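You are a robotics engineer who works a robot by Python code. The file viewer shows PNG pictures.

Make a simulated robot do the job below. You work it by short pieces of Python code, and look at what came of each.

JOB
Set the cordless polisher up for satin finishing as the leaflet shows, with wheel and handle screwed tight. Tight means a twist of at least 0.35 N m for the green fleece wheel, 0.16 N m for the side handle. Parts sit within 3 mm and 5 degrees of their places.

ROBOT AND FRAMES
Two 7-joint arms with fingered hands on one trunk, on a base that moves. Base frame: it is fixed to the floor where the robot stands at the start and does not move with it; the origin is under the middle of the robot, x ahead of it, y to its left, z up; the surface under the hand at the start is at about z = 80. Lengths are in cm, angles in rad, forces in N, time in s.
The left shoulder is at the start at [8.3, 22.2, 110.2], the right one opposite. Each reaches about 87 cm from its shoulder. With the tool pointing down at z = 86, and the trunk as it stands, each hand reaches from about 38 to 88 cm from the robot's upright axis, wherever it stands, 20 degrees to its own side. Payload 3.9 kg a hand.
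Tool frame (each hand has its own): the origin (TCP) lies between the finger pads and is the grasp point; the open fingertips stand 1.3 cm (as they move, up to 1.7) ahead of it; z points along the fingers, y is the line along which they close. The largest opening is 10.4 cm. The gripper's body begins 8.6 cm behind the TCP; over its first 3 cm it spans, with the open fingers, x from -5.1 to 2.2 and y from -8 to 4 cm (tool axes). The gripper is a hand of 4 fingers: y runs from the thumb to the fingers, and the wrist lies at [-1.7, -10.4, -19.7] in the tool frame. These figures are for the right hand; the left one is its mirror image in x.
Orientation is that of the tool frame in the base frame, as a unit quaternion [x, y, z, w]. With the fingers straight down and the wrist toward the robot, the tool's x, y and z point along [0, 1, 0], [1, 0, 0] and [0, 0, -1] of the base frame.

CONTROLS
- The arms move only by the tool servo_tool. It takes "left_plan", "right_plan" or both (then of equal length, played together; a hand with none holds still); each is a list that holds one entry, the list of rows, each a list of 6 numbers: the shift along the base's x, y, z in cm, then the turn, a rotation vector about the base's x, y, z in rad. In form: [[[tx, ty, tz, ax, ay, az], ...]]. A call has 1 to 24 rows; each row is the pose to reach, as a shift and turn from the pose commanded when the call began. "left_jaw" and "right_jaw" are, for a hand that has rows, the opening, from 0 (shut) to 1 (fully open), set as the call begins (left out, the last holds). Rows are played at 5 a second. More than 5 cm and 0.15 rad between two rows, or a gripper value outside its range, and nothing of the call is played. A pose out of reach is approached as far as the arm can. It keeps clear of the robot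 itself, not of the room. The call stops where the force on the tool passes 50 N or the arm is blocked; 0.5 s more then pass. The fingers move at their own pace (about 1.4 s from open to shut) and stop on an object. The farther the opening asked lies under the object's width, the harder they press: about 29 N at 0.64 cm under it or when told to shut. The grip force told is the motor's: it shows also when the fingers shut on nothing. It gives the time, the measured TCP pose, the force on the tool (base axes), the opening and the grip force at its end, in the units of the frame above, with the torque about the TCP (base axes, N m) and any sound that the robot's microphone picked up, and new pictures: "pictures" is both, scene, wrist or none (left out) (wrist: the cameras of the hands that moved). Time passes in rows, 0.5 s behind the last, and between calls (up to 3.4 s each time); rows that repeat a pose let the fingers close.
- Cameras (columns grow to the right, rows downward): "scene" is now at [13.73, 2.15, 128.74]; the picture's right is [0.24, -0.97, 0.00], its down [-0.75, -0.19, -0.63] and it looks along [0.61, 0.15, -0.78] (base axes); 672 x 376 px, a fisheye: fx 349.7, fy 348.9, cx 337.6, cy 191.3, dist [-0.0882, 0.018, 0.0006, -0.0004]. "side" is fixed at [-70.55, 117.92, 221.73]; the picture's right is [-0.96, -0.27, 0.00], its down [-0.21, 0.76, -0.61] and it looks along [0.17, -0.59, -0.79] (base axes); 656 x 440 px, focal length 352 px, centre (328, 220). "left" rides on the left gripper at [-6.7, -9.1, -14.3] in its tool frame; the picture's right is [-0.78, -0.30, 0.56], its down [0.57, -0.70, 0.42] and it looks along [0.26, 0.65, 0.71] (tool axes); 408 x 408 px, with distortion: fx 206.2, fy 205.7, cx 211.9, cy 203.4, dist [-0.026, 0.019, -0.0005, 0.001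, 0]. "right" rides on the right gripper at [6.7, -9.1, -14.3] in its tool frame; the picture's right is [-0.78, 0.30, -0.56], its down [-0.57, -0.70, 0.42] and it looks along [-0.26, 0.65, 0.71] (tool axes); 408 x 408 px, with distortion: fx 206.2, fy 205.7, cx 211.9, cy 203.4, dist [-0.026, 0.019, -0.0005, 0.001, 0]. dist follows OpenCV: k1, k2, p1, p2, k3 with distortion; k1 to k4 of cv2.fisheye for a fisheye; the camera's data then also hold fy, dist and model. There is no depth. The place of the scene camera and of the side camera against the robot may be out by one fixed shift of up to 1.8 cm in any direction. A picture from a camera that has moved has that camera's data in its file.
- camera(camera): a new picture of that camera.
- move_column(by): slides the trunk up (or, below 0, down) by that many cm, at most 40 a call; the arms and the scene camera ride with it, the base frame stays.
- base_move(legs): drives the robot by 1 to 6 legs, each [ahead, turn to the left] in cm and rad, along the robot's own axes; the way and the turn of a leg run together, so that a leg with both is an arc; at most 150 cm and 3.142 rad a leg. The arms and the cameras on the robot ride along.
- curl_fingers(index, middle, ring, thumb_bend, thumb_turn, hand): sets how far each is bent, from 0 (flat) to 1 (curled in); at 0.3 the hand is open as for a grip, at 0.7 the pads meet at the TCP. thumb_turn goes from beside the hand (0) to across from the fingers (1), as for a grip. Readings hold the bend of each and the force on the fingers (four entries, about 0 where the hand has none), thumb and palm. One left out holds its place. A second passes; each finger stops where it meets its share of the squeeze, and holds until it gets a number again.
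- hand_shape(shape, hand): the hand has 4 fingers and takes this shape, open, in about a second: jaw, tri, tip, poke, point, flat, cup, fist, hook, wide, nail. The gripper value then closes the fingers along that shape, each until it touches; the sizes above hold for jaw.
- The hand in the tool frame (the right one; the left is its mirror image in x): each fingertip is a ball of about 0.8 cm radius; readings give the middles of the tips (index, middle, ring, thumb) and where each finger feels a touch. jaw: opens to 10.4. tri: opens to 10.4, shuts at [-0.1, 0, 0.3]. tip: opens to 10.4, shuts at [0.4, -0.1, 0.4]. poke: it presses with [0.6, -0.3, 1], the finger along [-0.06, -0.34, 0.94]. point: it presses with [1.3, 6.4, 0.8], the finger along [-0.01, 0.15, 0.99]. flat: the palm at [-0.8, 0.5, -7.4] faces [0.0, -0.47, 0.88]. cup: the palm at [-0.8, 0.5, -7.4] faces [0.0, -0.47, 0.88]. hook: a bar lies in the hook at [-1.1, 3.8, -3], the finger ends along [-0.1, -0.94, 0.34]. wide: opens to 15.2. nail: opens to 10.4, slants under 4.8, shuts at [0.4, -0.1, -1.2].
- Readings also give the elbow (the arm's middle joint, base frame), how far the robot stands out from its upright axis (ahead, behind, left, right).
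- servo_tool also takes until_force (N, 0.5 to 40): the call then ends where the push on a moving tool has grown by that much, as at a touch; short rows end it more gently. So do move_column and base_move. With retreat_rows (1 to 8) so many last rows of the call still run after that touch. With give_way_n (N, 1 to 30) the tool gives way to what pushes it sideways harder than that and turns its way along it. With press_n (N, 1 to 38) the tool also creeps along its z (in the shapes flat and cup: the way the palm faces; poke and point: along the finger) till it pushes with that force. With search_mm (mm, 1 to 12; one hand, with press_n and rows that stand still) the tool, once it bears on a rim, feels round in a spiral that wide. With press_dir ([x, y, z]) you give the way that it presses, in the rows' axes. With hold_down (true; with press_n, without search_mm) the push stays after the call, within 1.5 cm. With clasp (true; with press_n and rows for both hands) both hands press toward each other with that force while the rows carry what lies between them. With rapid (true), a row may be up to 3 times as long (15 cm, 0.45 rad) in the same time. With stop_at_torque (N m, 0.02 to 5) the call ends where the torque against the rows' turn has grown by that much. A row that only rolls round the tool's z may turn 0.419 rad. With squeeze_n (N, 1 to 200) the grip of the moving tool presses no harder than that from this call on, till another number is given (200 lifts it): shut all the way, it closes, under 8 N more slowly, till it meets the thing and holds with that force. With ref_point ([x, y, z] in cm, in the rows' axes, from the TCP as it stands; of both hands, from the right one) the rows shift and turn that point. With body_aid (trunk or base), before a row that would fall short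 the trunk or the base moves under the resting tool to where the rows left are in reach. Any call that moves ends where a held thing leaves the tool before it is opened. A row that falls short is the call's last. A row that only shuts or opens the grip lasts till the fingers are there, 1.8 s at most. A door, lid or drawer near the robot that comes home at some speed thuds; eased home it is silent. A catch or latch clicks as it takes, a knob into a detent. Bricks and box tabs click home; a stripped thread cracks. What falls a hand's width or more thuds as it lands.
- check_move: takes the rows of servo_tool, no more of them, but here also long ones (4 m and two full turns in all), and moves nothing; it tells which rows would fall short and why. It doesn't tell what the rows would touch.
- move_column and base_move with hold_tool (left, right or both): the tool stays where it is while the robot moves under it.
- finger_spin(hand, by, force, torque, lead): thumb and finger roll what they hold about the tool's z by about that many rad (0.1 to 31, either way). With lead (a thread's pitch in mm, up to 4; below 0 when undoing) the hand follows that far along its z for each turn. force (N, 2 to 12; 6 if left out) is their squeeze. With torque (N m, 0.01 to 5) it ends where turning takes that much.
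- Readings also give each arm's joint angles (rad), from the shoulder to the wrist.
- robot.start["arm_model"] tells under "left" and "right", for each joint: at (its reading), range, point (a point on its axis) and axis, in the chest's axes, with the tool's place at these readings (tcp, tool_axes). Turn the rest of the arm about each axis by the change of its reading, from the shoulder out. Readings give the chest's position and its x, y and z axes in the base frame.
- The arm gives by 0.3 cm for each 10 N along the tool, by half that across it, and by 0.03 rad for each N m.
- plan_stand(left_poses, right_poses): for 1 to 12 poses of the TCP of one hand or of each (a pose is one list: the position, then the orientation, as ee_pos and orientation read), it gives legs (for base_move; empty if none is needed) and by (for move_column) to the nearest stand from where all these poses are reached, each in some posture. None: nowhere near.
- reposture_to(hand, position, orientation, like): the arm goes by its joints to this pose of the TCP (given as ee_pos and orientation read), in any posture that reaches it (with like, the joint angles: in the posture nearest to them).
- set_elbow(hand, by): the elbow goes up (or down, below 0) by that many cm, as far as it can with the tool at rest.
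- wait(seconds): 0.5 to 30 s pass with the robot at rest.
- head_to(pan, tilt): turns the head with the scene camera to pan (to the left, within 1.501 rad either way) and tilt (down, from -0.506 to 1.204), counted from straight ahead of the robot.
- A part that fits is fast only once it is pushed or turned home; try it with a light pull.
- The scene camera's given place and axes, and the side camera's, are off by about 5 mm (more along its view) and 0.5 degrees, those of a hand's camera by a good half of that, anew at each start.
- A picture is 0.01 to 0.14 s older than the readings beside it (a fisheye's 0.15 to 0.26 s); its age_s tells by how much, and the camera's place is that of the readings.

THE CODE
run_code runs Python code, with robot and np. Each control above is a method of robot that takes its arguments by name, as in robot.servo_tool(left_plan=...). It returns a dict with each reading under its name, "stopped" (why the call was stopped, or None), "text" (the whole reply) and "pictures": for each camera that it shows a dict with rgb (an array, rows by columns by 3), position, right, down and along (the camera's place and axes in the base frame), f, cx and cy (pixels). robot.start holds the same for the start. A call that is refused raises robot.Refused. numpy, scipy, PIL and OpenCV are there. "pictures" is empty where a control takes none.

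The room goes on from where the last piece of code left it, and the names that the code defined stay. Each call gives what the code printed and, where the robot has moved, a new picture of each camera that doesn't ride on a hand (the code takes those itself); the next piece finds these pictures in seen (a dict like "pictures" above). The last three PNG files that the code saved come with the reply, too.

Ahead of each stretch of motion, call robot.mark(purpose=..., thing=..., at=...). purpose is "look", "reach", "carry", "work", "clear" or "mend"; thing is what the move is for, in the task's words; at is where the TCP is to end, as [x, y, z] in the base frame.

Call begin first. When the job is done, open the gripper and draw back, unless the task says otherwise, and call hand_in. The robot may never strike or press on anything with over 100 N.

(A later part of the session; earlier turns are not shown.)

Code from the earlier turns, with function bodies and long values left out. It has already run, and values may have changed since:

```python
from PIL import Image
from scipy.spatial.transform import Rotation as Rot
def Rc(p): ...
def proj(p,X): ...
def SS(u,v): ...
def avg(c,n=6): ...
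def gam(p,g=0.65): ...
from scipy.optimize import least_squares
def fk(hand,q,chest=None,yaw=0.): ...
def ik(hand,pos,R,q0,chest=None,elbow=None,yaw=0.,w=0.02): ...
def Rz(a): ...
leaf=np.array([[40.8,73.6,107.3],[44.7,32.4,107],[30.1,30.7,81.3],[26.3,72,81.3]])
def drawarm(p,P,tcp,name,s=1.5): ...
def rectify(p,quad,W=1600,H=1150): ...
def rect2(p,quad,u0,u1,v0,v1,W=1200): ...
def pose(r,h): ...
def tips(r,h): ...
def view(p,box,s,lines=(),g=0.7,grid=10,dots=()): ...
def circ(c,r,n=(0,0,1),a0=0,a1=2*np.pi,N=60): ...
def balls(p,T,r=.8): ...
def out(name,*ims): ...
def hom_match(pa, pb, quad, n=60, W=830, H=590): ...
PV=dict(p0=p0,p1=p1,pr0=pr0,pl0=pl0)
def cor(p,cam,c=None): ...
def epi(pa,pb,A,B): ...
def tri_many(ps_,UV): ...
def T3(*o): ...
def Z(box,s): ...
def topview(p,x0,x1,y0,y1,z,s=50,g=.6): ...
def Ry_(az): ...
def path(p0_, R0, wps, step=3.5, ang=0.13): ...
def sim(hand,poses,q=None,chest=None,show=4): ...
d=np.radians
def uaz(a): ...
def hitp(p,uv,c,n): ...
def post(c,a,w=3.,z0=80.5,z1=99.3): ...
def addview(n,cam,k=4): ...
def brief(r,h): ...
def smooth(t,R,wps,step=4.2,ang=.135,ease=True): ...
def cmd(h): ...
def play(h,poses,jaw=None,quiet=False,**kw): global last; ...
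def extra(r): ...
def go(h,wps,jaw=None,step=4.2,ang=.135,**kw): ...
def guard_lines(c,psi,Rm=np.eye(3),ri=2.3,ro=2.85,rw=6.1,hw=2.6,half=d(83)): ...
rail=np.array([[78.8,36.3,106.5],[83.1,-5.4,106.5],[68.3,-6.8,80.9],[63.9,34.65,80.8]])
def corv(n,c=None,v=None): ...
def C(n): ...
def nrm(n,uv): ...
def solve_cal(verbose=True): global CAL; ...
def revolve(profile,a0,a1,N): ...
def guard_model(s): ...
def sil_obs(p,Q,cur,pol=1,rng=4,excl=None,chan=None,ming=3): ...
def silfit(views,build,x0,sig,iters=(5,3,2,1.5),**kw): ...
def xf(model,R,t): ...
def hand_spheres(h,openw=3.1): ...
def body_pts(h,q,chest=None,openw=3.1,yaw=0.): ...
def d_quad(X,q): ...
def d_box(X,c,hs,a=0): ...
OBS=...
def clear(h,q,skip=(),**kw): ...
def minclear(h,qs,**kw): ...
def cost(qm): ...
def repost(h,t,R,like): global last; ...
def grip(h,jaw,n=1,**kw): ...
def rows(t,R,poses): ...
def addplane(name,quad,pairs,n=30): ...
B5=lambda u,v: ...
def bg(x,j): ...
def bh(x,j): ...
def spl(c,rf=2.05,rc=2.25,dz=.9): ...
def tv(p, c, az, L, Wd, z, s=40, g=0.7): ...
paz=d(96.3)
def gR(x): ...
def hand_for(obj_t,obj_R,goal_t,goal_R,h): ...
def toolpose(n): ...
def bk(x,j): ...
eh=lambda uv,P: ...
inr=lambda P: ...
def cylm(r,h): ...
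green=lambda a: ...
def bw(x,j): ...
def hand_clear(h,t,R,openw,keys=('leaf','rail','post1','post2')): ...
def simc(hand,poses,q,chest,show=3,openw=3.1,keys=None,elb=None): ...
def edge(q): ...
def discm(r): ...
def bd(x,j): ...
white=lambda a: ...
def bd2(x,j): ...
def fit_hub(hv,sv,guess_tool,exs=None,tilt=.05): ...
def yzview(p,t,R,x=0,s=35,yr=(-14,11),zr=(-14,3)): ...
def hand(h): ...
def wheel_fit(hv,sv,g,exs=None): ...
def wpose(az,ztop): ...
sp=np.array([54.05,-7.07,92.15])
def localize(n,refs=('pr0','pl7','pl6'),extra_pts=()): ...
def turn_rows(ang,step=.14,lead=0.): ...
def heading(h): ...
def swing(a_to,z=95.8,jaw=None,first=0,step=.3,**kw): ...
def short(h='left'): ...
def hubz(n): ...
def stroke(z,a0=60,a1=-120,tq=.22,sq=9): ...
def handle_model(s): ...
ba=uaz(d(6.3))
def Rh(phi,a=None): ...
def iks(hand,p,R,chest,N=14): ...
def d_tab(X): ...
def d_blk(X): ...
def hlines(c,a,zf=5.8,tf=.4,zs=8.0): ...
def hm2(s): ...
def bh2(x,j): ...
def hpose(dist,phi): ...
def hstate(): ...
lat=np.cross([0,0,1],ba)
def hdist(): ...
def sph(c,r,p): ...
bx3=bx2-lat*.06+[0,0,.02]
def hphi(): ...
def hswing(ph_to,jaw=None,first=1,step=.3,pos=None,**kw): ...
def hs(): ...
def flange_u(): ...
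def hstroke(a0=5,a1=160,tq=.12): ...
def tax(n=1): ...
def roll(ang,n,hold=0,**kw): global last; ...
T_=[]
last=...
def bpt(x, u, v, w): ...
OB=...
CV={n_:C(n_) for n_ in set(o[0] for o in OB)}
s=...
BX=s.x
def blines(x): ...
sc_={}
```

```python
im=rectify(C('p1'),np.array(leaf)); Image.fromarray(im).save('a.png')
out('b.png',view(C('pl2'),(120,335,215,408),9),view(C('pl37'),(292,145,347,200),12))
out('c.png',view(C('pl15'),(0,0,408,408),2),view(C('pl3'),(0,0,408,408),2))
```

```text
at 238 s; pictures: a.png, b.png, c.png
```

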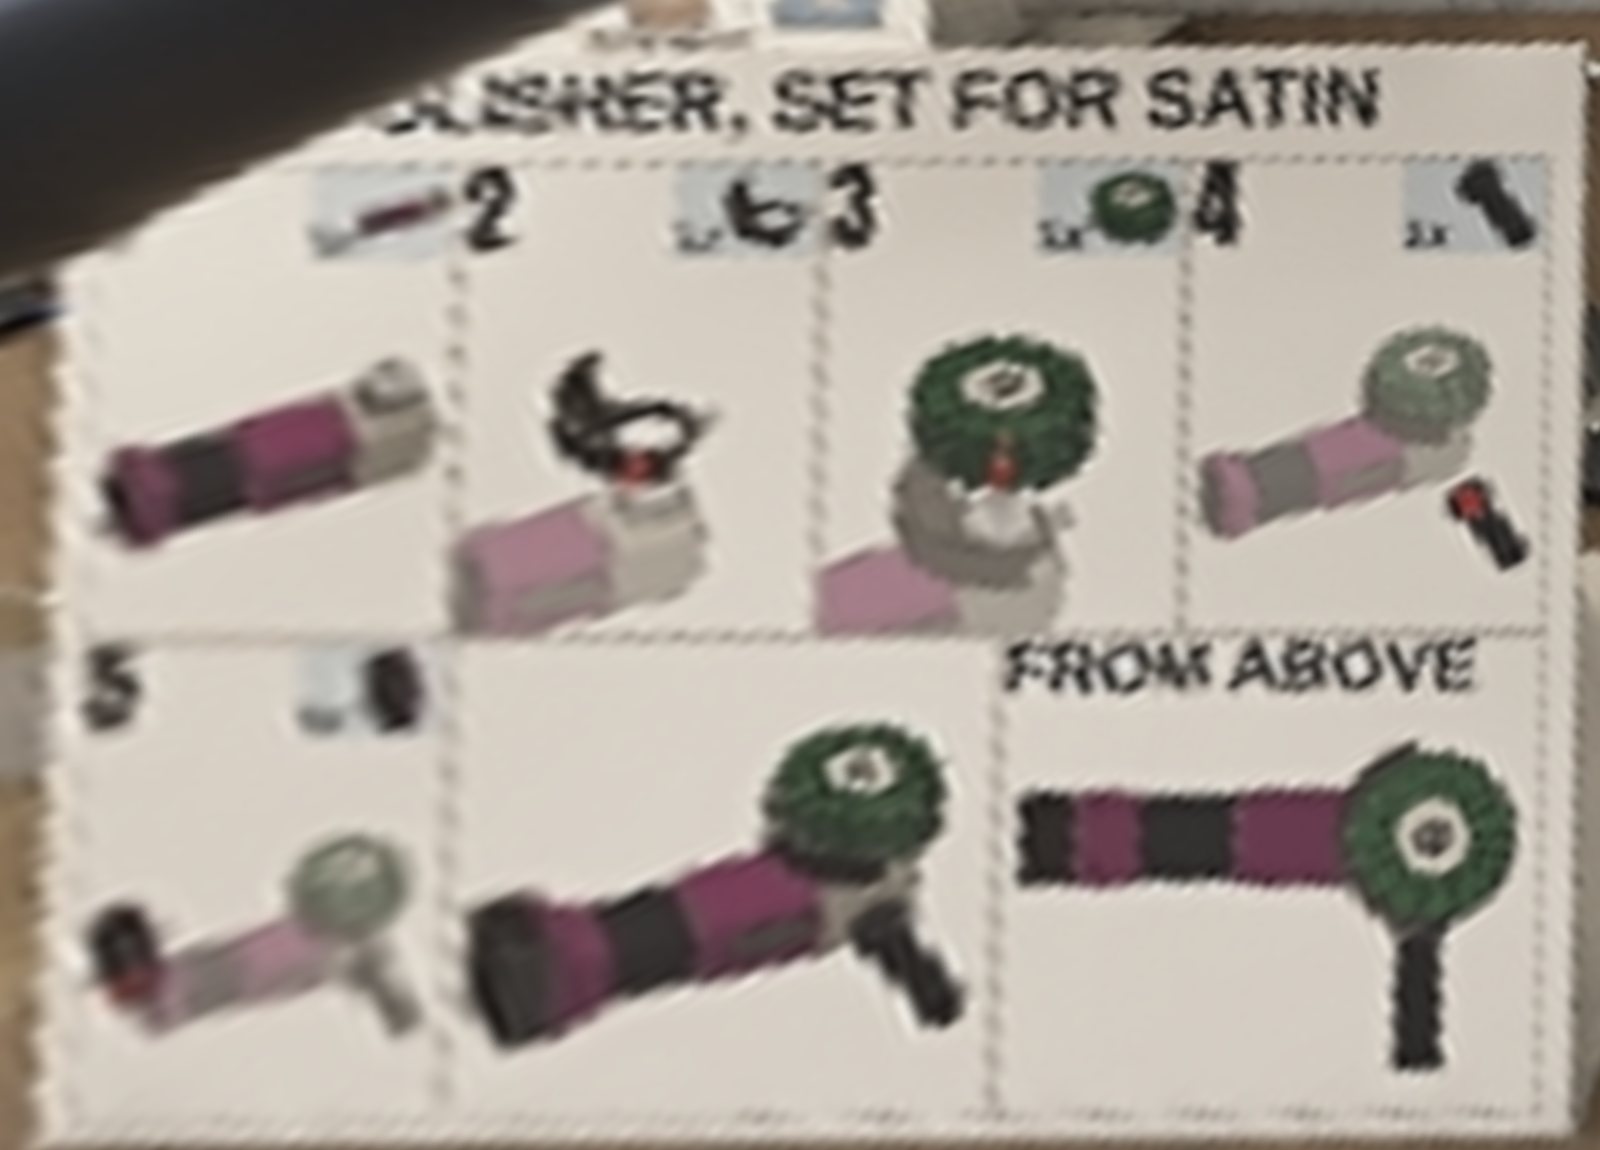

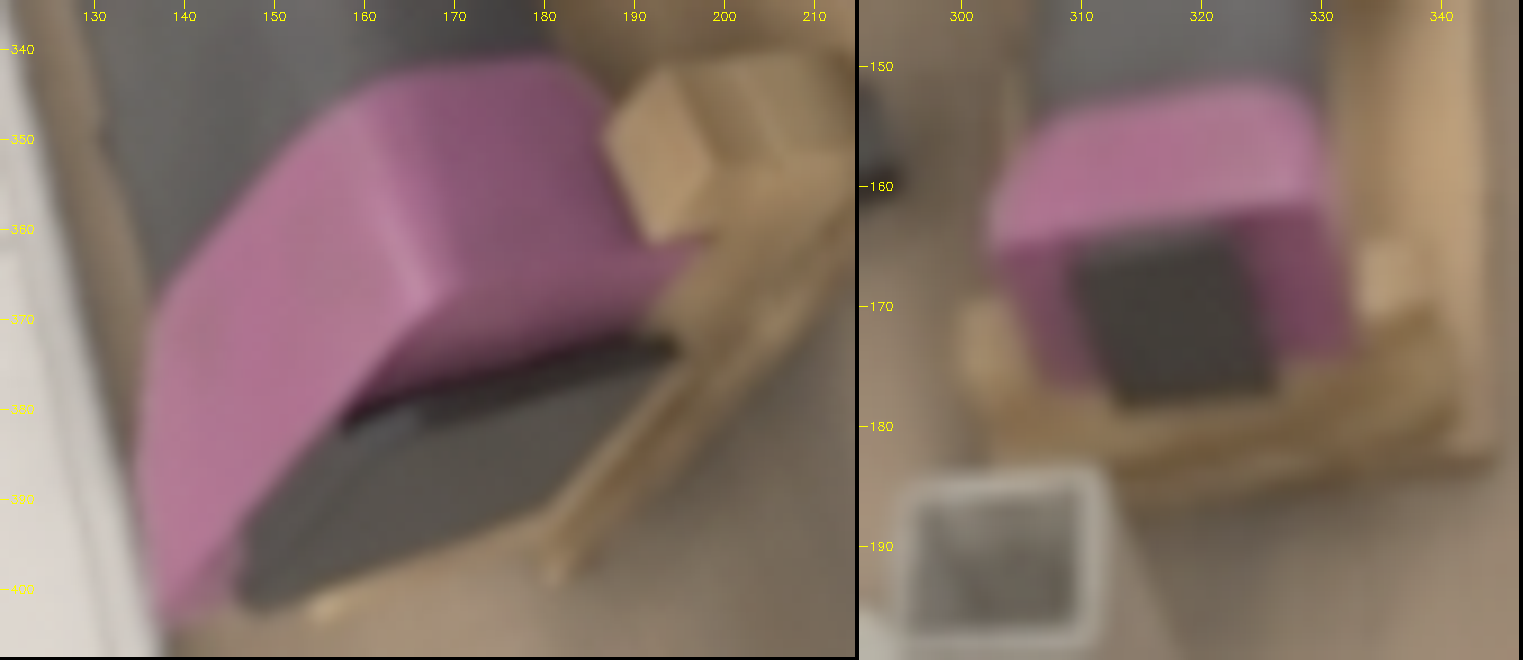

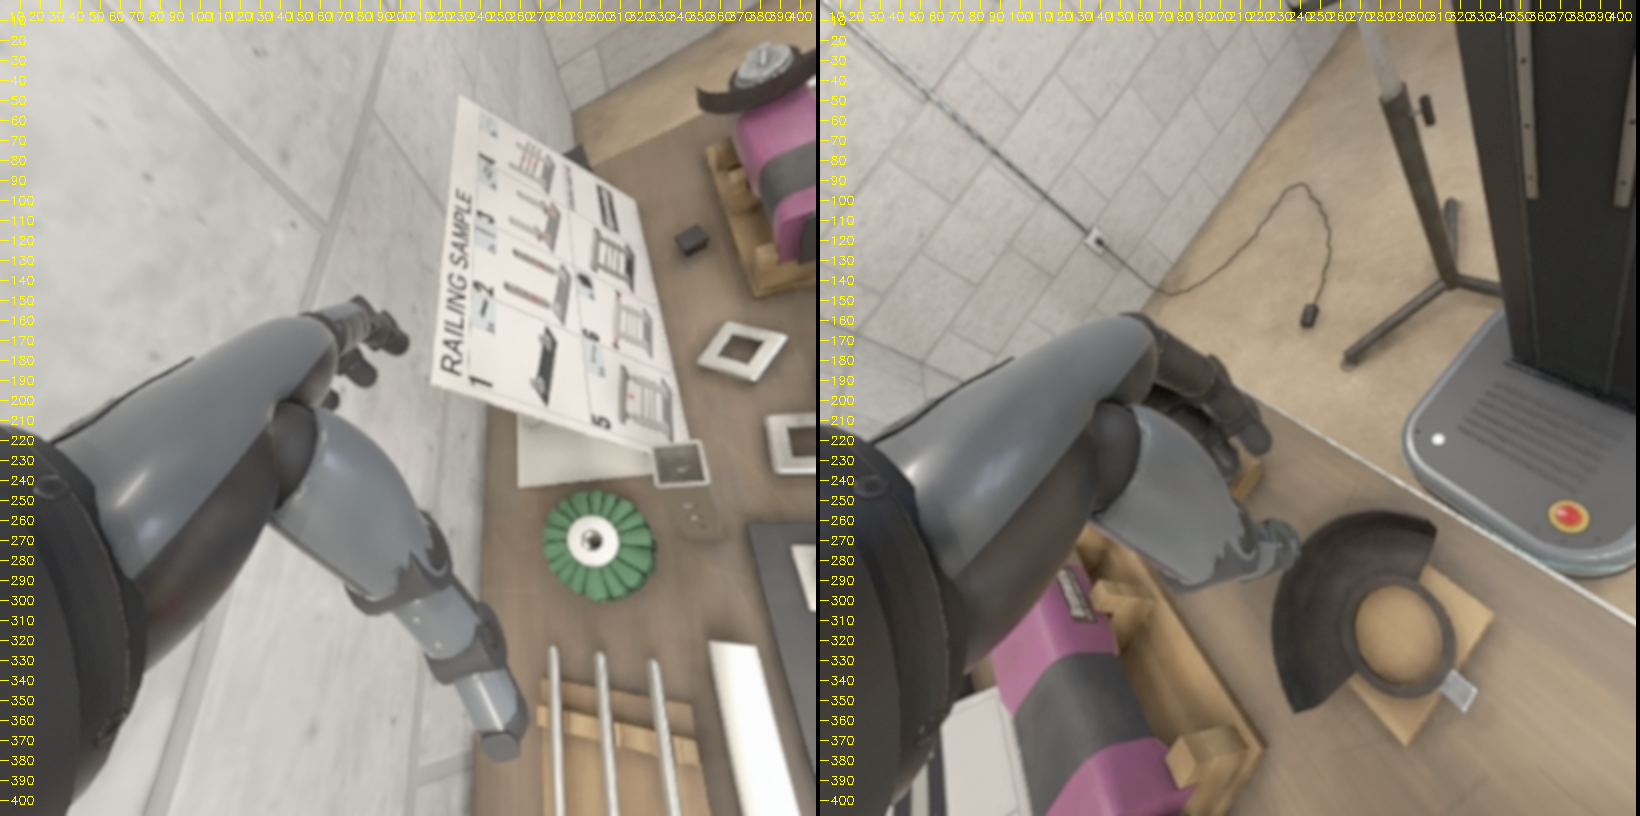

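```python
print(np.array(rail))
B0=BX[:3].copy(); ab=uaz(BX[3]); lb=uaz(BX[3]+np.pi/2); EZ=np.array([0,0,1.])
def Rbat(th,yaw=0.):
    l_=uaz(BX[3]+np.pi/2+yaw); y=l_*np.cos(th)+EZ*np.sin(th); z=-EZ*np.cos(th)+l_*np.sin(th); return np.array([np.cross(y,z),y,z]).T
def finger_pts(op):
    k=(op-1.9)/(10.4-1.9); L=[]
    J=np.array([[2.6,-7.0],[3.6,-3.2],[3.1,-1.2],[1.8,.45]])*(1-k)+np.array([[2.6,-7.0],[5.7,-4.3],[6.6,-1.8],[5.95,.35]])*k
    for xb,xt in ((1.3,1.05),(-1.1,-1.1),(-3.6,-3.35)):
        for i in range(3):
            for u in np.linspace(0,1,4):
                s_=(i+u)/3; L.append([xb*(1-s_)+xt*s_,*(J[i]*(1-u)+J[i+1]*u),.95-.15*s_])
    return np.array(L)
def d_rail(X): return OBS['rail'](X)
for th in (0,8,14,20):
    Rg=Rbat(d(th)); op=6.6
    F=finger_pts(op); tipc=F[11,:3]
    # finger pad 0.4 off the battery's side, 1.2 under its top
    tg=B0+ab*1.55+lb*(BX[4]/2+.4+.8)+EZ*(BX[5]-1.2)-Rg@np.array([0,tipc[1],tipc[2]])
    res=[]
    for dz in (0,1,2,2.6,4,6,9):
        X=F[:,:3]@Rg.T+tg+EZ*dz; res.append(round(float((d_rail(X)-F[:,3]).min()),2))
    print(th,tg,res,'thumb gap',-((tg+Rg@[0,-op/2-.8,.2]-B0)@lb)-BX[4]/2-.8)
e_=np.array(rail)[[1,2]]
out('a.png',view(C('pl6'),(190,0,335,180),5,[np.linspace(e_[0],e_[1],20)]+blines(BX)),view(C('pr0'),(130,100,230,230),7,[np.linspace(e_[0],e_[1],20)]+blines(BX)))
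out('b.png',view(C('p34'),(370,40,440,180),6,[np.linspace(e_[0],e_[1],20)]+blines(BX)),view(C('pr13'),(60,270,160,380),7,[np.linspace(e_[0],e_[1],20)]))
```

```text
[[ 78.8   36.3  106.5 ]
 [ 83.1   -5.4  106.5 ]
 [ 68.3   -6.8   80.9 ]
 [ 63.9   34.65  80.8 ]]
0 [ 75.43 -12.26  86.55] [0.33, 0.23, 0.27, 0.25, 0.11, 0.12, -0.18] thumb gap 0.5246862214643448
8 [ 75.43 -12.27  85.98] [0.64, 0.5, 0.54, 0.65, 0.41, 0.38, 0.08] thumb gap 0.4720337285564604
14 [ 75.42 -12.23  85.55] [0.83, 0.71, 0.75, 0.85, 0.61, 0.59, 0.3] thumb gap 0.3283720509904635
20 [ 75.4  -12.15  85.13] [1.03, 0.93, 0.97, 1.04, 0.81, 0.8, 0.52] thumb gap 0.09707832005803962
at 238 s; pictures: a.png, b.png
```

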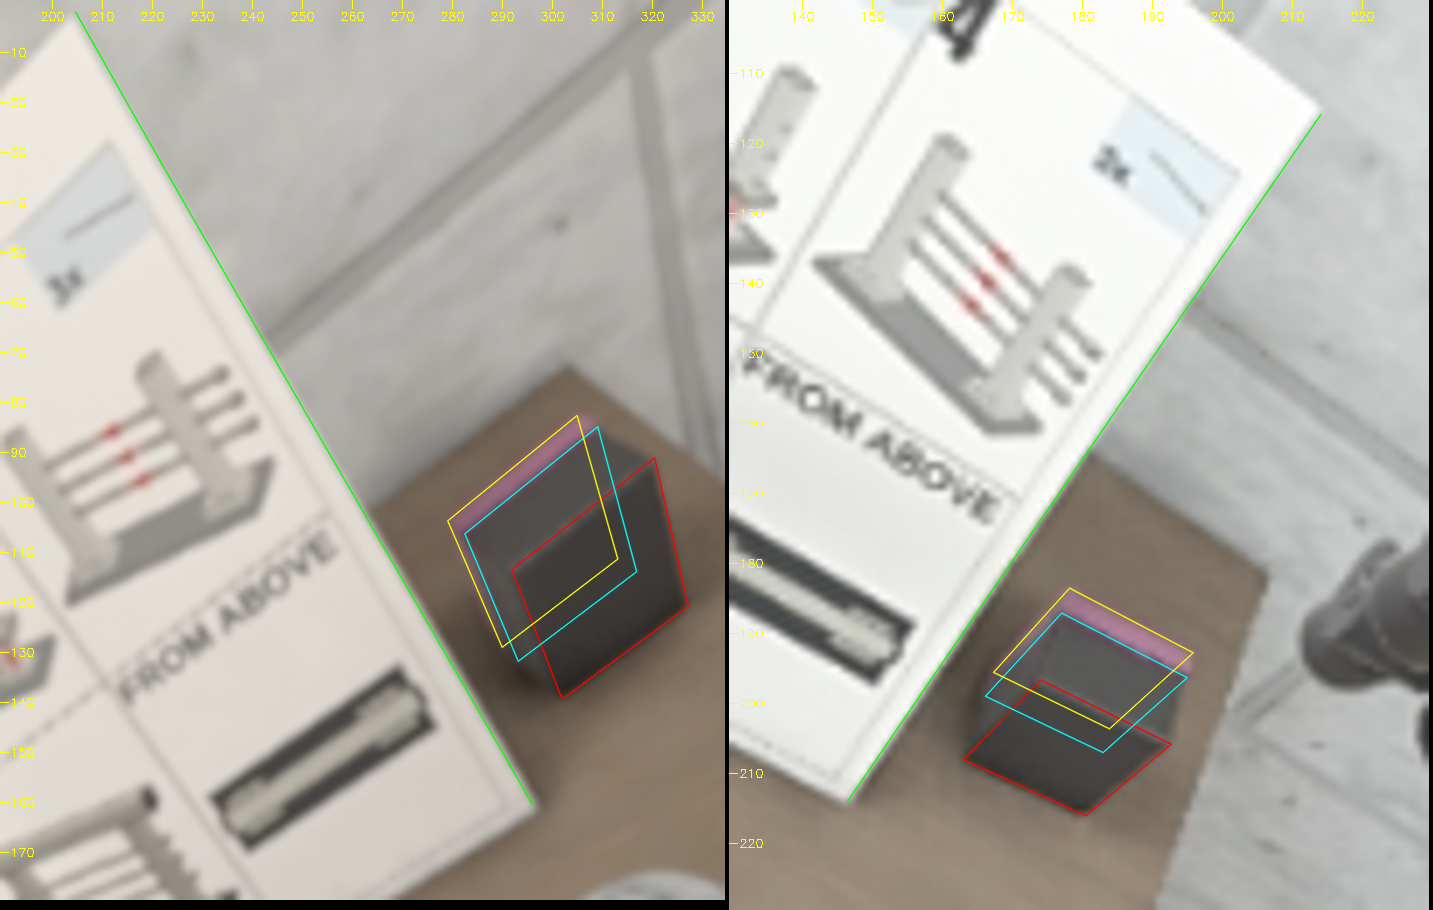

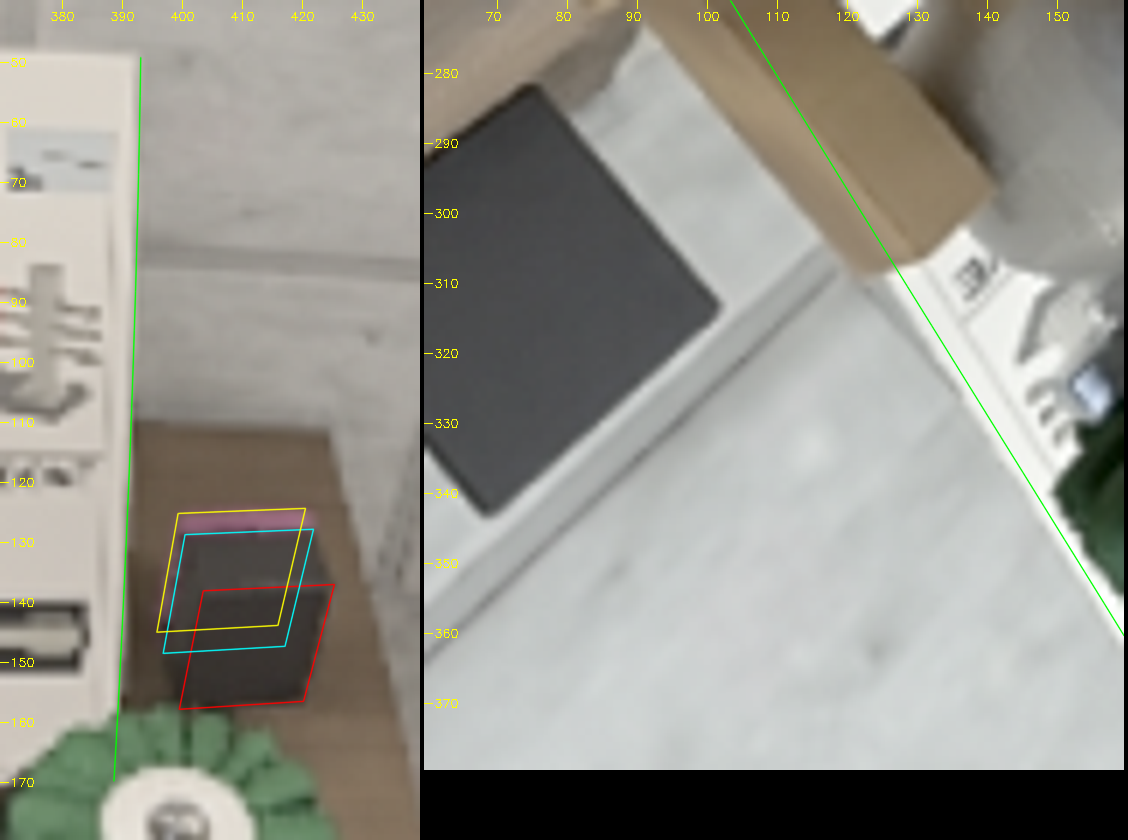

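```python
TH=d(12); Rg=Rbat(TH); op=6.8
F=finger_pts(op); tipc=F[11,:3]
tg=B0+ab*1.55+lb*(BX[4]/2+.4+.8)+EZ*(BX[5]-1.2)-Rg@np.array([0,tipc[1],tipc[2]]); print(tg)
t,R=cmd('right'); q=np.array(last['right_joint angles']); ch=np.array(last['chest position'])
W1=[(t-ba*2.2,Rh(d(146))),(t-ba*4.0+EZ*1.0,Rh(d(118)))]
Rup=Rg.copy(); pup=np.array([50.,-19,101.])
Rmid=Rot.from_rotvec(.45*Rot.from_matrix(Rup@W1[-1][1].T).as_rotvec()).as_matrix()@W1[-1][1]
W1+=[(np.array([38.,-13,95.]),Rmid),(pup,Rup)]
P1=smooth(t,R,W1); print(len(P1))
qs=simc('right',P1,q,ch,show=3,openw=5)
def d_tab(X):
    ex=30.77-(X[:,1]+3.8)*.096
    dx=np.maximum(ex-X[:,0],0); dz=np.maximum(X[:,2]-80.2,0)+np.maximum(76.5-X[:,2],0); dy=np.maximum(-23.2+(X[:,0]-32.5)*.1-X[:,1],0)
    r=np.sqrt(dx**2+dz**2+dy**2); return np.where(r>0,r,X[:,2]-80.2)
def d_handle(X):
    s_=np.clip((bx3-X)@ba,0.5,10.4); return np.linalg.norm(X-(bx3-s_[:,None]*ba),axis=1)-1.6
for p_,R_ in P1:
    Hs=hand_spheres('right',4.5); Hs[26,3]=1.5; X=Hs[:,:3]@R_.T+p_
    print(p_,'tab %.1f handle %.1f wheel %.1f'%((d_tab(X)-Hs[:,3]).min(),(d_handle(X)-Hs[:,3]).min(),(OBS['wheel'](X)-Hs[:,3]).min()))
for fw_ in (12,16):
    ch2=ch+[fw_,0,0]; print('forward',fw_)
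    P2=smooth(pup+[fw_,0,0],Rup,[(tg-Rg[:,2]*6,Rg),(tg,Rg)])
    q2=simc('right',P2,qs[-1],ch2,show=3,openw=6.8)
    Dz=Rz(d(-95.2)); Rpl=Dz@Rg
    rear=sp+uaz(paz)*21.5; ppl=np.array([*(rear+uaz(paz)*3.0)[:2],96.5])
    P3=smooth(tg,Rg,[(tg+EZ*6+[-2,-1,0],Rg),(np.array([66,-9,106.]),Rz(d(-25))@Rg),(np.array([56,8,105.]),Rz(d(-75))@Rg),(ppl+EZ*3,Rpl),(ppl-EZ*7,Rpl)])
    q3=simc('right',P3,q2[-1],ch2,show=3,openw=5.7)
```

```text
[ 75.44 -12.34  85.67]
19
0 [40.36 -7.65 87.48] err 0.0 [ 0.28  0.62 -1.48  1.19 -2.   -1.64  2.24] elb [ 16. -36. 105.] {'table': 1.1, 'wheel': 6.7}
3 [37.88 -7.89 87.67] err 0.0 [ 0.29  0.79 -1.53  1.4  -2.08 -1.45  1.87] elb [ 15. -40. 108.] {'table': 2.7}
6 [37.06 -8.24 88.95] err 0.0 [ 0.34  1.   -1.57  1.68 -2.03 -1.16  1.61] elb [ 16. -45. 112.] {'table': 5.7}
9 [ 37.52 -11.11  92.77] err 0.0 [ 0.56  1.39 -1.63  2.05 -1.94 -0.75  1.87] elb [ 17. -50. 123.] {}
12 [ 38.85 -14.13  96.26] err 0.0 [ 1.2   1.64 -1.92  2.21 -2.39 -0.36  2.82] elb [ 17. -50. 134.] {'wheel': 6.8}
14 [ 41.83 -15.92  98.16] err 3.4 [ 1.88  1.33 -2.57  2.07 -2.23 -0.48  3.  ] elb [ 25. -44. 141.] {'wheel': 4.1}
15 [ 43.9  -16.82  99.04] err 7.5 [ 1.89  1.24 -2.57  2.03 -2.16 -0.47  3.  ] elb [ 27. -42. 141.] {'wheel': 2.7}
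16 [ 46.25 -17.71  99.88] err 11.7 [ 1.91  1.17 -2.57  2.01 -2.1  -0.44  3.  ] elb [ 29. -41. 142.] {'pol': 6.9, 'wheel': 1.4}
17 [ 48.8  -18.6  100.66] err 16.1 [ 1.92  1.12 -2.57  1.98 -2.04 -0.4   3.  ] elb [ 30. -39. 142.] {'pol': 5.8, 'wheel': 0.2}
18 [ 50. -19. 101.] err 18.1 [ 1.93  1.1  -2.57  1.97 -2.01 -0.38  3.  ] elb [ 30. -39. 142.] {'pol': 5.4, 'wheel': -0.3}
[40.36 -7.65 87.48] tab 1.2 handle 0.6 wheel 6.7
[39.31 -7.77 87.48] tab 1.5 handle 0.6 wheel 7.8
[38.55 -7.85 87.5 ] tab 1.9 handle 0.7 wheel 8.6
[37.88 -7.89 87.67] tab 2.6 handle 0.8 wheel 9.4
[37.34 -7.93 87.98] tab 3.5 handle 0.9 wheel 10.0
[37.06 -8.   88.37] tab 4.4 handle 1.0 wheel 10.3
[37.06 -8.24 88.95] tab 5.8 handle 1.2 wheel 10.0
[37.16 -8.94 89.99] tab 7.4 handle 1.9 wheel 9.5
[37.31 -9.95 91.32] tab 8.9 handle 2.5 wheel 8.9
[ 37.52 -11.11  92.77] tab 10.4 handle 3.5 wheel 8.3
[ 37.78 -12.26  94.14] tab 11.8 handle 4.8 wheel 7.9
[ 38.1  -13.23  95.26] tab 13.0 handle 6.0 wheel 7.5
[ 38.85 -14.13  96.26] tab 14.1 handle 7.1 wheel 6.7
[ 40.12 -15.03  97.23] tab 15.1 handle 8.2 wheel 5.7
[ 41.83 -15.92  98.16] tab 16.1 handle 9.5 wheel 4.6
[ 43.9  -16.82  99.04] tab 17.0 handle 10.8 wheel 3.8
[ 46.25 -17.71  99.88] tab 17.9 handle 12.2 wheel 4.1
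[ 48.8  -18.6  100.66] tab 18.7 handle 13.6 wheel 4.6
[ 50. -19. 101.] tab 19.1 handle 14.1 wheel 4.9
forward 12
0 [ 64.49 -18.3  100.52] err 18.4 [ 1.92  1.05 -2.57  1.91 -1.98 -0.41  3.  ] elb [ 43. -38. 142.] {'pol': 2.9, 'wheel': -2.6}
1 [ 68.5  -17.1   99.23] err 19.0 [ 1.9   0.97 -2.57  1.81 -1.94 -0.46  3.  ] elb [ 44. -36. 142.] {'pol': 4.0, 'wheel': -0.5}
2 [ 71.74 -16.01  97.51] err 19.5 [ 1.86  0.89 -2.57  1.71 -1.9  -0.5   3.  ] elb [ 46. -34. 140.] {'rail': 7.1, 'pol': 5.6, 'wheel': 0.8}
3 [ 74.09 -15.01  95.45] err 19.8 [ 1.82  0.82 -2.57  1.62 -1.87 -0.53  3.  ] elb [ 47. -33. 139.] {'rail': 4.9, 'pol': 6.2, 'wheel': 1.2}
4 [ 75.43 -14.11  93.15] err 19.8 [ 1.78  0.76 -2.57  1.55 -1.85 -0.56  3.  ] elb [ 48. -32. 138.] {'rail': 3.3, 'pol': 6.0, 'wheel': 0.9}
5 [ 75.69 -13.3   90.64] err 19.4 [ 1.74  0.71 -2.57  1.49 -1.84 -0.57  3.  ] elb [ 48. -31. 136.] {'rail': 2.2, 'table': 6.3, 'pol': 4.9, 'wheel': 0.4}
6 [ 75.59 -12.62  87.32] err 18.9 [ 1.68  0.66 -2.57  1.43 -1.83 -0.59  3.  ] elb [ 49. -30. 134.] {'rail': 1.1, 'table': 3.8, 'pol': 3.4, 'wheel': -0.6}
7 [ 75.44 -12.34  85.67] err 18.7 [ 1.64  0.64 -2.57  1.39 -1.83 -0.59  3.  ] elb [ 49. -30. 133.] {'rail': 0.6, 'table': 2.5, 'pol': 2.7, 'wheel': -0.7}
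0 [ 74.85 -12.85  87.66] err 18.7 [ 1.68  0.67 -2.57  1.45 -1.84 -0.58  3.  ] elb [ 49. -30. 134.] {'rail': 1.6, 'table': 4.1, 'pol': 3.1, 'wheel': -0.9}
1 [ 73.63 -13.33  91.19] err 18.6 [ 1.75  0.74 -2.57  1.55 -1.85 -0.56  3.  ] elb [ 48. -31. 137.] {'rail': 3.7, 'table': 6.7, 'pol': 4.2, 'wheel': -0.7}
2 [ 72.16 -13.09  95.  ] err 17.6 [ 1.84  0.81 -2.57  1.67 -1.76 -0.5   3.  ] elb [ 47. -32. 140.] {'rail': 5.6, 'pol': 6.0, 'wheel': 1.1}
3 [ 70.44 -12.29  99.29] err 16.4 [ 1.95  0.89 -2.57  1.81 -1.65 -0.42  3.  ] elb [ 45. -34. 143.] {'rail': 8.0, 'pol': 6.8, 'wheel': 2.1}
4 [ 68.64 -11.11 103.14] err 14.9 [ 1.98  1.04 -2.42  1.92 -1.58 -0.2   3.  ] elb [ 43. -37. 144.] {'wheel': 3.2}
6 [ 65.32  -8.35 106.  ] err 0.0 [ 1.37  1.3  -1.68  1.78 -0.59  0.53  1.91] elb [ 39. -45. 134.] {}
9 [ 61.1   -2.04 105.78] err 0.0 [ 1.99  1.13 -2.36  2.1  -0.55 -0.13  2.41] elb [ 41. -39. 144.] {'wheel': 7.7}
12 [ 57.02   6.06 105.2 ] err 0.0 [ 2.18  0.7  -2.35  2.31  0.18 -0.75  2.39] elb [ 45. -26. 148.] {}
15 [ 51.92  16.13 101.47] err 0.0 [ 2.09  0.21 -2.01  2.13  0.78 -1.22  2.51] elb [ 46. -12. 143.] {'post1': 6.8}
18 [51.36 17.28 91.58] err 0.0 [ 1.84 -0.03 -2.11  1.88  0.71 -1.31  2.59] elb [ 47.  -9. 133.] {'post1': 4.7, 'pol': 0.5}
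19 [51.36 17.28 89.5 ] err 0.0 [ 1.77 -0.05 -2.14  1.83  0.67 -1.32  2.59] elb [ 47.  -9. 131.] {'leaf': 7.6, 'post1': 4.6, 'table': 7.3, 'pol': -0.4}
forward 16
0 [ 68.51 -17.93  99.96] err 18.1 [ 1.91  1.04 -2.57  1.91 -1.98 -0.42  3.  ] elb [ 47. -37. 142.] {'pol': 4.8, 'wheel': 0.4}
1 [ 72.29 -16.19  97.58] err 18.3 [ 1.87  0.93 -2.57  1.78 -1.93 -0.48  3.  ] elb [ 49. -35. 141.] {'rail': 5.9, 'pol': 6.7, 'wheel': 1.9}
2 [ 74.8  -14.74  94.71] err 18.3 [ 1.82  0.84 -2.57  1.68 -1.89 -0.52  3.  ] elb [ 51. -33. 139.] {'rail': 3.3, 'pol': 7.2, 'wheel': 2.3}
3 [ 75.69 -13.56  91.52] err 17.9 [ 1.76  0.76 -2.57  1.6  -1.87 -0.55  3.  ] elb [ 52. -32. 137.] {'rail': 1.6, 'table': 6.8, 'pol': 6.4, 'wheel': 1.9}
4 [ 75.61 -12.66  87.64] err 17.2 [ 1.69  0.7  -2.57  1.51 -1.86 -0.57  3.  ] elb [ 53. -31. 135.] {'rail': 0.2, 'table': 3.9, 'pol': 4.7, 'wheel': 0.9}
5 [ 75.44 -12.34  85.67] err 16.9 [ 1.66  0.67 -2.57  1.47 -1.85 -0.59  3.  ] elb [ 53. -30. 134.] {'rail': -0.4, 'table': 2.4, 'pol': 4.1, 'wheel': 0.8}
0 [ 74.85 -12.85  87.66] err 16.9 [ 1.69  0.71 -2.57  1.53 -1.87 -0.57  3.  ] elb [ 52. -31. 135.] {'rail': 0.7, 'table': 3.9, 'pol': 4.3, 'wheel': 0.5}
1 [ 73.63 -13.33  91.19] err 16.9 [ 1.77  0.77 -2.57  1.63 -1.88 -0.54  3.  ] elb [ 52. -32. 137.] {'rail': 2.8, 'table': 6.6, 'pol': 5.2, 'wheel': 0.6}
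2 [ 72.16 -13.09  95.  ] err 16.0 [ 1.86  0.85 -2.57  1.76 -1.79 -0.48  3.  ] elb [ 50. -33. 140.] {'rail': 4.8, 'pol': 6.8, 'wheel': 2.0}
3 [ 70.44 -12.29  99.29] err 14.9 [ 1.97  0.93 -2.57  1.89 -1.68 -0.39  3.  ] elb [ 48. -35. 143.] {'rail': 7.2, 'pol': 7.4, 'wheel': 2.9}
4 [ 68.64 -11.11 103.14] err 13.4 [ 2.06  1.03 -2.54  2.01 -1.58 -0.28  3.  ] elb [ 46. -36. 145.] {'wheel': 3.5}
6 [ 65.32  -8.35 106.  ] err 0.0 [ 1.45  1.39 -1.8   1.95 -0.56  0.44  1.89] elb [ 41. -46. 135.] {}
9 [ 61.1   -2.04 105.78] err 0.0 [ 2.04  1.16 -2.43  2.26 -0.43 -0.24  2.26] elb [ 44. -39. 145.] {'wheel': 7.7}
12 [ 57.02   6.06 105.2 ] err 0.0 [ 2.12  0.73 -2.29  2.43  0.21 -0.89  2.33] elb [ 49. -27. 147.] {}
15 [ 51.92  16.13 101.47] err 0.0 [ 2.01  0.19 -1.94  2.2   0.77 -1.37  2.51] elb [ 51. -12. 141.] {'post1': 6.8}
18 [51.36 17.28 91.58] err 0.0 [ 1.79 -0.05 -2.07  1.94  0.7  -1.43  2.61] elb [ 51.  -8. 132.] {'post1': 4.7, 'pol': 0.5}
19 [51.36 17.28 89.5 ] err 0.0 [ 1.73 -0.08 -2.1   1.89  0.66 -1.44  2.61] elb [ 51.  -8. 130.] {'leaf': 7.6, 'post1': 4.6, 'table': 7.3, 'pol': -0.4}
at 238 s; pictures: none, as the robot has not moved
```

```python
for fw_,dz_ in ((16,0),(12,0),(16,-8)):
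    ch2=ch+[fw_,0,dz_]; print('fw',fw_,dz_)
    for nm,(p_,R_) in (('pick',(tg,Rg)),('place',(ppl-EZ*7,Rpl))):
        for s_ in sorted(iks('right',p_,R_,ch2,N=16),key=lambda v:v[6]): print(' ',nm,s_,fk('right',s_,ch2)[2][3].round(0))
```

```text
fw 16 0
  pick [ 1.42  0.41 -2.39  0.59 -2.75 -1.2  -2.1 ] [ 53. -25. 125.]
  pick [ 0.88  0.58 -0.88  0.93  1.94 -1.29 -1.59] [ 48. -33. 116.]
  pick [ 1.3  -0.14  2.21  0.91  2.13  1.68  0.6 ] [ 51. -15. 119.]
  pick [ 1.07 -0.18  1.67  0.83  2.6   1.79  0.76] [ 48. -16. 114.]
  pick [ 1.    0.58 -1.51  0.58 -0.54  1.23  1.09] [ 49. -32. 117.]
  pick [ 0.82  0.41 -0.57  0.47 -1.47  1.44  1.18] [ 47. -29. 113.]
  place [-0.02 -0.07 -1.05  1.9   2.43  1.38 -2.29] [ 24. -18. 100.]
  place [ 1.64 -0.07 -1.82  1.64 -2.45  1.47 -0.92] [ 51.  -9. 128.]
  place [-0.26 -0.21 -1.18  1.59 -1.03 -1.19  1.05] [ 17. -14. 102.]
  place [ 0.11 -0.04 -1.35  1.64 -0.72 -1.45  1.28] [ 27. -18. 100.]
  place [ 0.81  0.11 -1.72  1.76 -0.09 -1.69  1.84] [ 44. -20. 108.]
fw 12 0
  place [ 0.26 -0.01 -1.04  1.81  2.64  1.46 -2.16] [ 28. -19. 101.]
  place [ 1.45  0.05 -1.71  1.62 -2.62  1.48 -1.14] [ 48. -14. 124.]
  place [-0.09 -0.21 -1.13  1.55 -0.9  -1.22  1.06] [ 18. -14. 101.]
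  place [ 0.4   0.03 -1.4   1.63 -0.46 -1.51  1.42] [ 31. -20. 102.]
  place [ 0.75  0.12 -1.61  1.69 -0.14 -1.6   1.73] [ 39. -21. 108.]
fw 16 -8
  pick [ 0.83  0.68 -0.7   1.21  1.84 -1.38 -1.37] [ 46. -36. 108.]
  pick [ 1.6  -0.17  2.41  1.21  1.93  1.74  0.52] [ 52. -11. 118.]
  pick [ 1.22  0.81 -1.75  0.94 -0.32  1.13  1.17] [ 50. -36. 116.]
  pick [ 1.02  0.76 -1.3   0.86 -0.74  1.25  1.3 ] [ 48. -36. 112.]
  pick [ 0.76  0.48 -0.39  0.78 -1.6   1.56  1.41] [ 46. -32. 105.]
  place [-0.21 -0.26 -1.24  1.75 -0.97 -1.39  0.91] [ 19. -12.  94.]
  place [ 0.12 -0.13 -1.32  1.79 -0.72 -1.6   1.1 ] [ 27. -16.  93.]
  place [ 0.5   0.01 -1.45  1.86 -0.38 -1.78  1.41] [ 37. -19.  96.]
  place [ 0.93  0.11 -1.62  1.94  0.03 -1.85  1.8 ] [ 47. -19. 103.]
  place [ 1.37  0.14 -1.78  2.02  0.42 -1.76  2.19] [ 52. -17. 114.]
  place [ 2.06  0.   -1.99  2.07  0.87 -1.35  2.66] [ 49.  -8. 132.]
at 238 s; pictures: none, as the robot has not moved
```

```python
pq=lambda p_,R_:[float(v) for v in np.r_[p_,Rot.from_matrix(R_).as_quat()]]
r_=robot.plan_stand(right_poses=[pq(tg,Rg),pq(tg-Rg[:,2]*8,Rg),pq(ppl+EZ*3,Rpl),pq(ppl-EZ*7,Rpl)]); print(r_['text'])
t,R=cmd('right'); q=np.array(last['right_joint angles'])
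def trial(W,q,ch,show=4):
    P=smooth(t,R,W); print('rows',len(P)); return P,simc('right',P,q,ch,show=show,openw=5)
pup=np.array([55.,-19.5,101.])
for phm,pm,k in ((90,[41,-15,96],.45),(70,[41,-15,96],.45),(90,[44,-18,93],.35)):
    W=[(t-ba*2.2,Rh(d(146))),(t-ba*4.0+EZ*1.0,Rh(d(115))),(t-ba*4.0+EZ*4-lat*3,Rh(d(phm)))]
    Rmid=Rot.from_rotvec(k*Rot.from_matrix(Rg@W[-1][1].T).as_rotvec()).as_matrix()@W[-1][1]
    W+=[(np.array(pm,float),Rmid),(pup,Rg)]
    P1,qs=trial(W,q,ch)
```

```text
legs: [[0.0, -0.321], [23.72, 0.0], [0.0, 0.583]]
by: 0.0
rows 23
0 [40.37 -7.65 87.48] err 0.0 [ 0.28  0.62 -1.48  1.19 -2.   -1.64  2.25] elb [ 16. -36. 105.] {'table': 1.1, 'wheel': 6.7}
4 [37.49 -7.92 87.85] err 0.0 [ 0.3   0.83 -1.54  1.47 -2.08 -1.37  1.76] elb [ 16. -41. 109.] {'table': 3.3}
8 [37.2  -9.79 90.31] err 0.0 [ 0.34  1.1  -1.55  1.8  -2.   -1.02  1.28] elb [ 15. -46. 115.] {'table': 7.9}
12 [ 38.67 -13.12  93.85] err 0.0 [ 0.53  1.48 -1.55  2.14 -1.84 -0.57  1.44] elb [ 15. -50. 125.] {'wheel': 8.0}
16 [ 42.61 -15.9   97.  ] err 0.0 [ 1.79  1.5  -2.39  2.16 -2.44 -0.28  2.9 ] elb [ 22. -47. 140.] {'wheel': 4.0}
17 [ 44.28 -16.58  97.76] err 1.5 [ 1.95  1.31 -2.57  2.05 -2.33 -0.4   3.  ] elb [ 25. -43. 142.] {'wheel': 2.6}
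18 [ 46.26 -17.25  98.51] err 5.2 [ 1.94  1.22 -2.57  1.99 -2.24 -0.43  3.  ] elb [ 28. -41. 142.] {'pol': 7.1, 'wheel': 1.1}
19 [ 48.53 -17.91  99.25] err 9.2 [ 1.92  1.15 -2.57  1.94 -2.16 -0.45  3.  ] elb [ 29. -40. 142.] {'pol': 5.8, 'wheel': 0.3}
20 [ 51.03 -18.57  99.97] err 13.4 [ 1.91  1.1  -2.57  1.9  -2.09 -0.45  3.  ] elb [ 30. -39. 142.] {'pol': 4.8, 'wheel': -0.8}
21 [ 53.73 -19.21 100.68] err 17.7 [ 1.91  1.07 -2.57  1.87 -2.03 -0.44  3.  ] elb [ 31. -38. 142.] {'pol': 4.1, 'wheel': -1.5}
22 [ 55.  -19.5 101. ] err 19.7 [ 1.91  1.05 -2.57  1.86 -2.   -0.44  3.  ] elb [ 31. -38. 142.] {'pol': 3.7, 'wheel': -1.6}
rows 26
0 [40.37 -7.65 87.48] err 0.0 [ 0.28  0.62 -1.48  1.19 -2.   -1.64  2.25] elb [ 16. -36. 105.] {'table': 1.1, 'wheel': 6.7}
4 [37.48 -7.92 87.9 ] err 0.0 [ 0.3   0.84 -1.54  1.47 -2.08 -1.37  1.76] elb [ 16. -42. 109.] {'table': 3.3}
8 [37.09 -8.7  89.36] err 0.0 [ 0.33  1.05 -1.55  1.76 -2.   -1.02  1.26] elb [ 15. -46. 113.] {'table': 7.0}
12 [ 37.39 -11.1   91.59] err 0.0 [ 0.31  1.26 -1.49  2.03 -1.72 -0.7   0.66] elb [ 14. -49. 118.] {'table': 7.9}
16 [ 39.62 -13.92  94.78] err 0.0 [ 0.49  1.57 -1.38  2.25 -1.45 -0.2   1.06] elb [ 14. -51. 128.] {'wheel': 7.0}
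20 [ 44.5  -16.66  97.86] err 0.0 [ 0.44  1.52 -0.95  2.04 -0.99  0.54  1.17] elb [ 15. -51. 127.] {'wheel': 2.8}
24 [ 53.77 -19.22 100.69] err 0.0 [ 0.87  1.15 -1.09  1.33 -0.82  1.24  1.4 ] elb [ 26. -45. 124.] {'wheel': 4.8}
25 [ 55.  -19.5 101. ] err 0.0 [ 0.91  1.09 -1.11  1.21 -0.8   1.32  1.41] elb [ 27. -44. 123.] {'wheel': 5.1}
rows 23
0 [40.37 -7.65 87.48] err 0.0 [ 0.28  0.62 -1.48  1.19 -2.   -1.64  2.25] elb [ 16. -36. 105.] {'table': 1.1, 'wheel': 6.7}
4 [37.49 -7.92 87.85] err 0.0 [ 0.3   0.83 -1.54  1.47 -2.08 -1.37  1.76] elb [ 16. -41. 109.] {'table': 3.3}
8 [37.19 -9.62 90.48] err 0.0 [ 0.34  1.1  -1.55  1.81 -2.   -1.02  1.27] elb [ 15. -46. 115.] {}
12 [ 41.33 -16.24  92.44] err 0.0 [ 0.61  1.49 -1.58  2.03 -1.97 -0.59  1.66] elb [ 16. -50. 126.] {'wheel': 5.3}
16 [ 47.65 -18.79  94.71] err 0.0 [ 1.72  1.38 -2.36  1.93 -2.48 -0.41  3.  ] elb [ 25. -45. 139.] {'pol': 6.0, 'wheel': 1.8}
17 [ 49.05 -19.02  95.62] err 1.9 [ 1.87  1.19 -2.57  1.84 -2.29 -0.54  3.  ] elb [ 28. -41. 141.] {'pol': 5.5, 'wheel': 1.1}
18 [ 50.43 -19.21  96.65] err 5.8 [ 1.86  1.14 -2.57  1.82 -2.23 -0.54  3.  ] elb [ 29. -40. 141.] {'pol': 4.4, 'wheel': 0.0}
19 [ 51.79 -19.35  97.78] err 9.8 [ 1.87  1.1  -2.57  1.82 -2.17 -0.53  3.  ] elb [ 30. -39. 141.] {'pol': 3.7, 'wheel': -0.5}
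20 [ 53.12 -19.45  99.03] err 13.9 [ 1.88  1.08 -2.57  1.83 -2.1  -0.5   3.  ] elb [ 30. -39. 141.] {'pol': 3.4, 'wheel': -1.4}
21 [ 54.42 -19.49 100.37] err 17.9 [ 1.9   1.06 -2.57  1.85 -2.03 -0.46  3.  ] elb [ 31. -38. 142.] {'pol': 3.5, 'wheel': -1.8}
22 [ 55.  -19.5 101. ] err 19.7 [ 1.91  1.05 -2.57  1.86 -2.   -0.44  3.  ] elb [ 31. -38. 142.] {'pol': 3.7, 'wheel': -1.6}
at 238 s; pictures: scene, side
```

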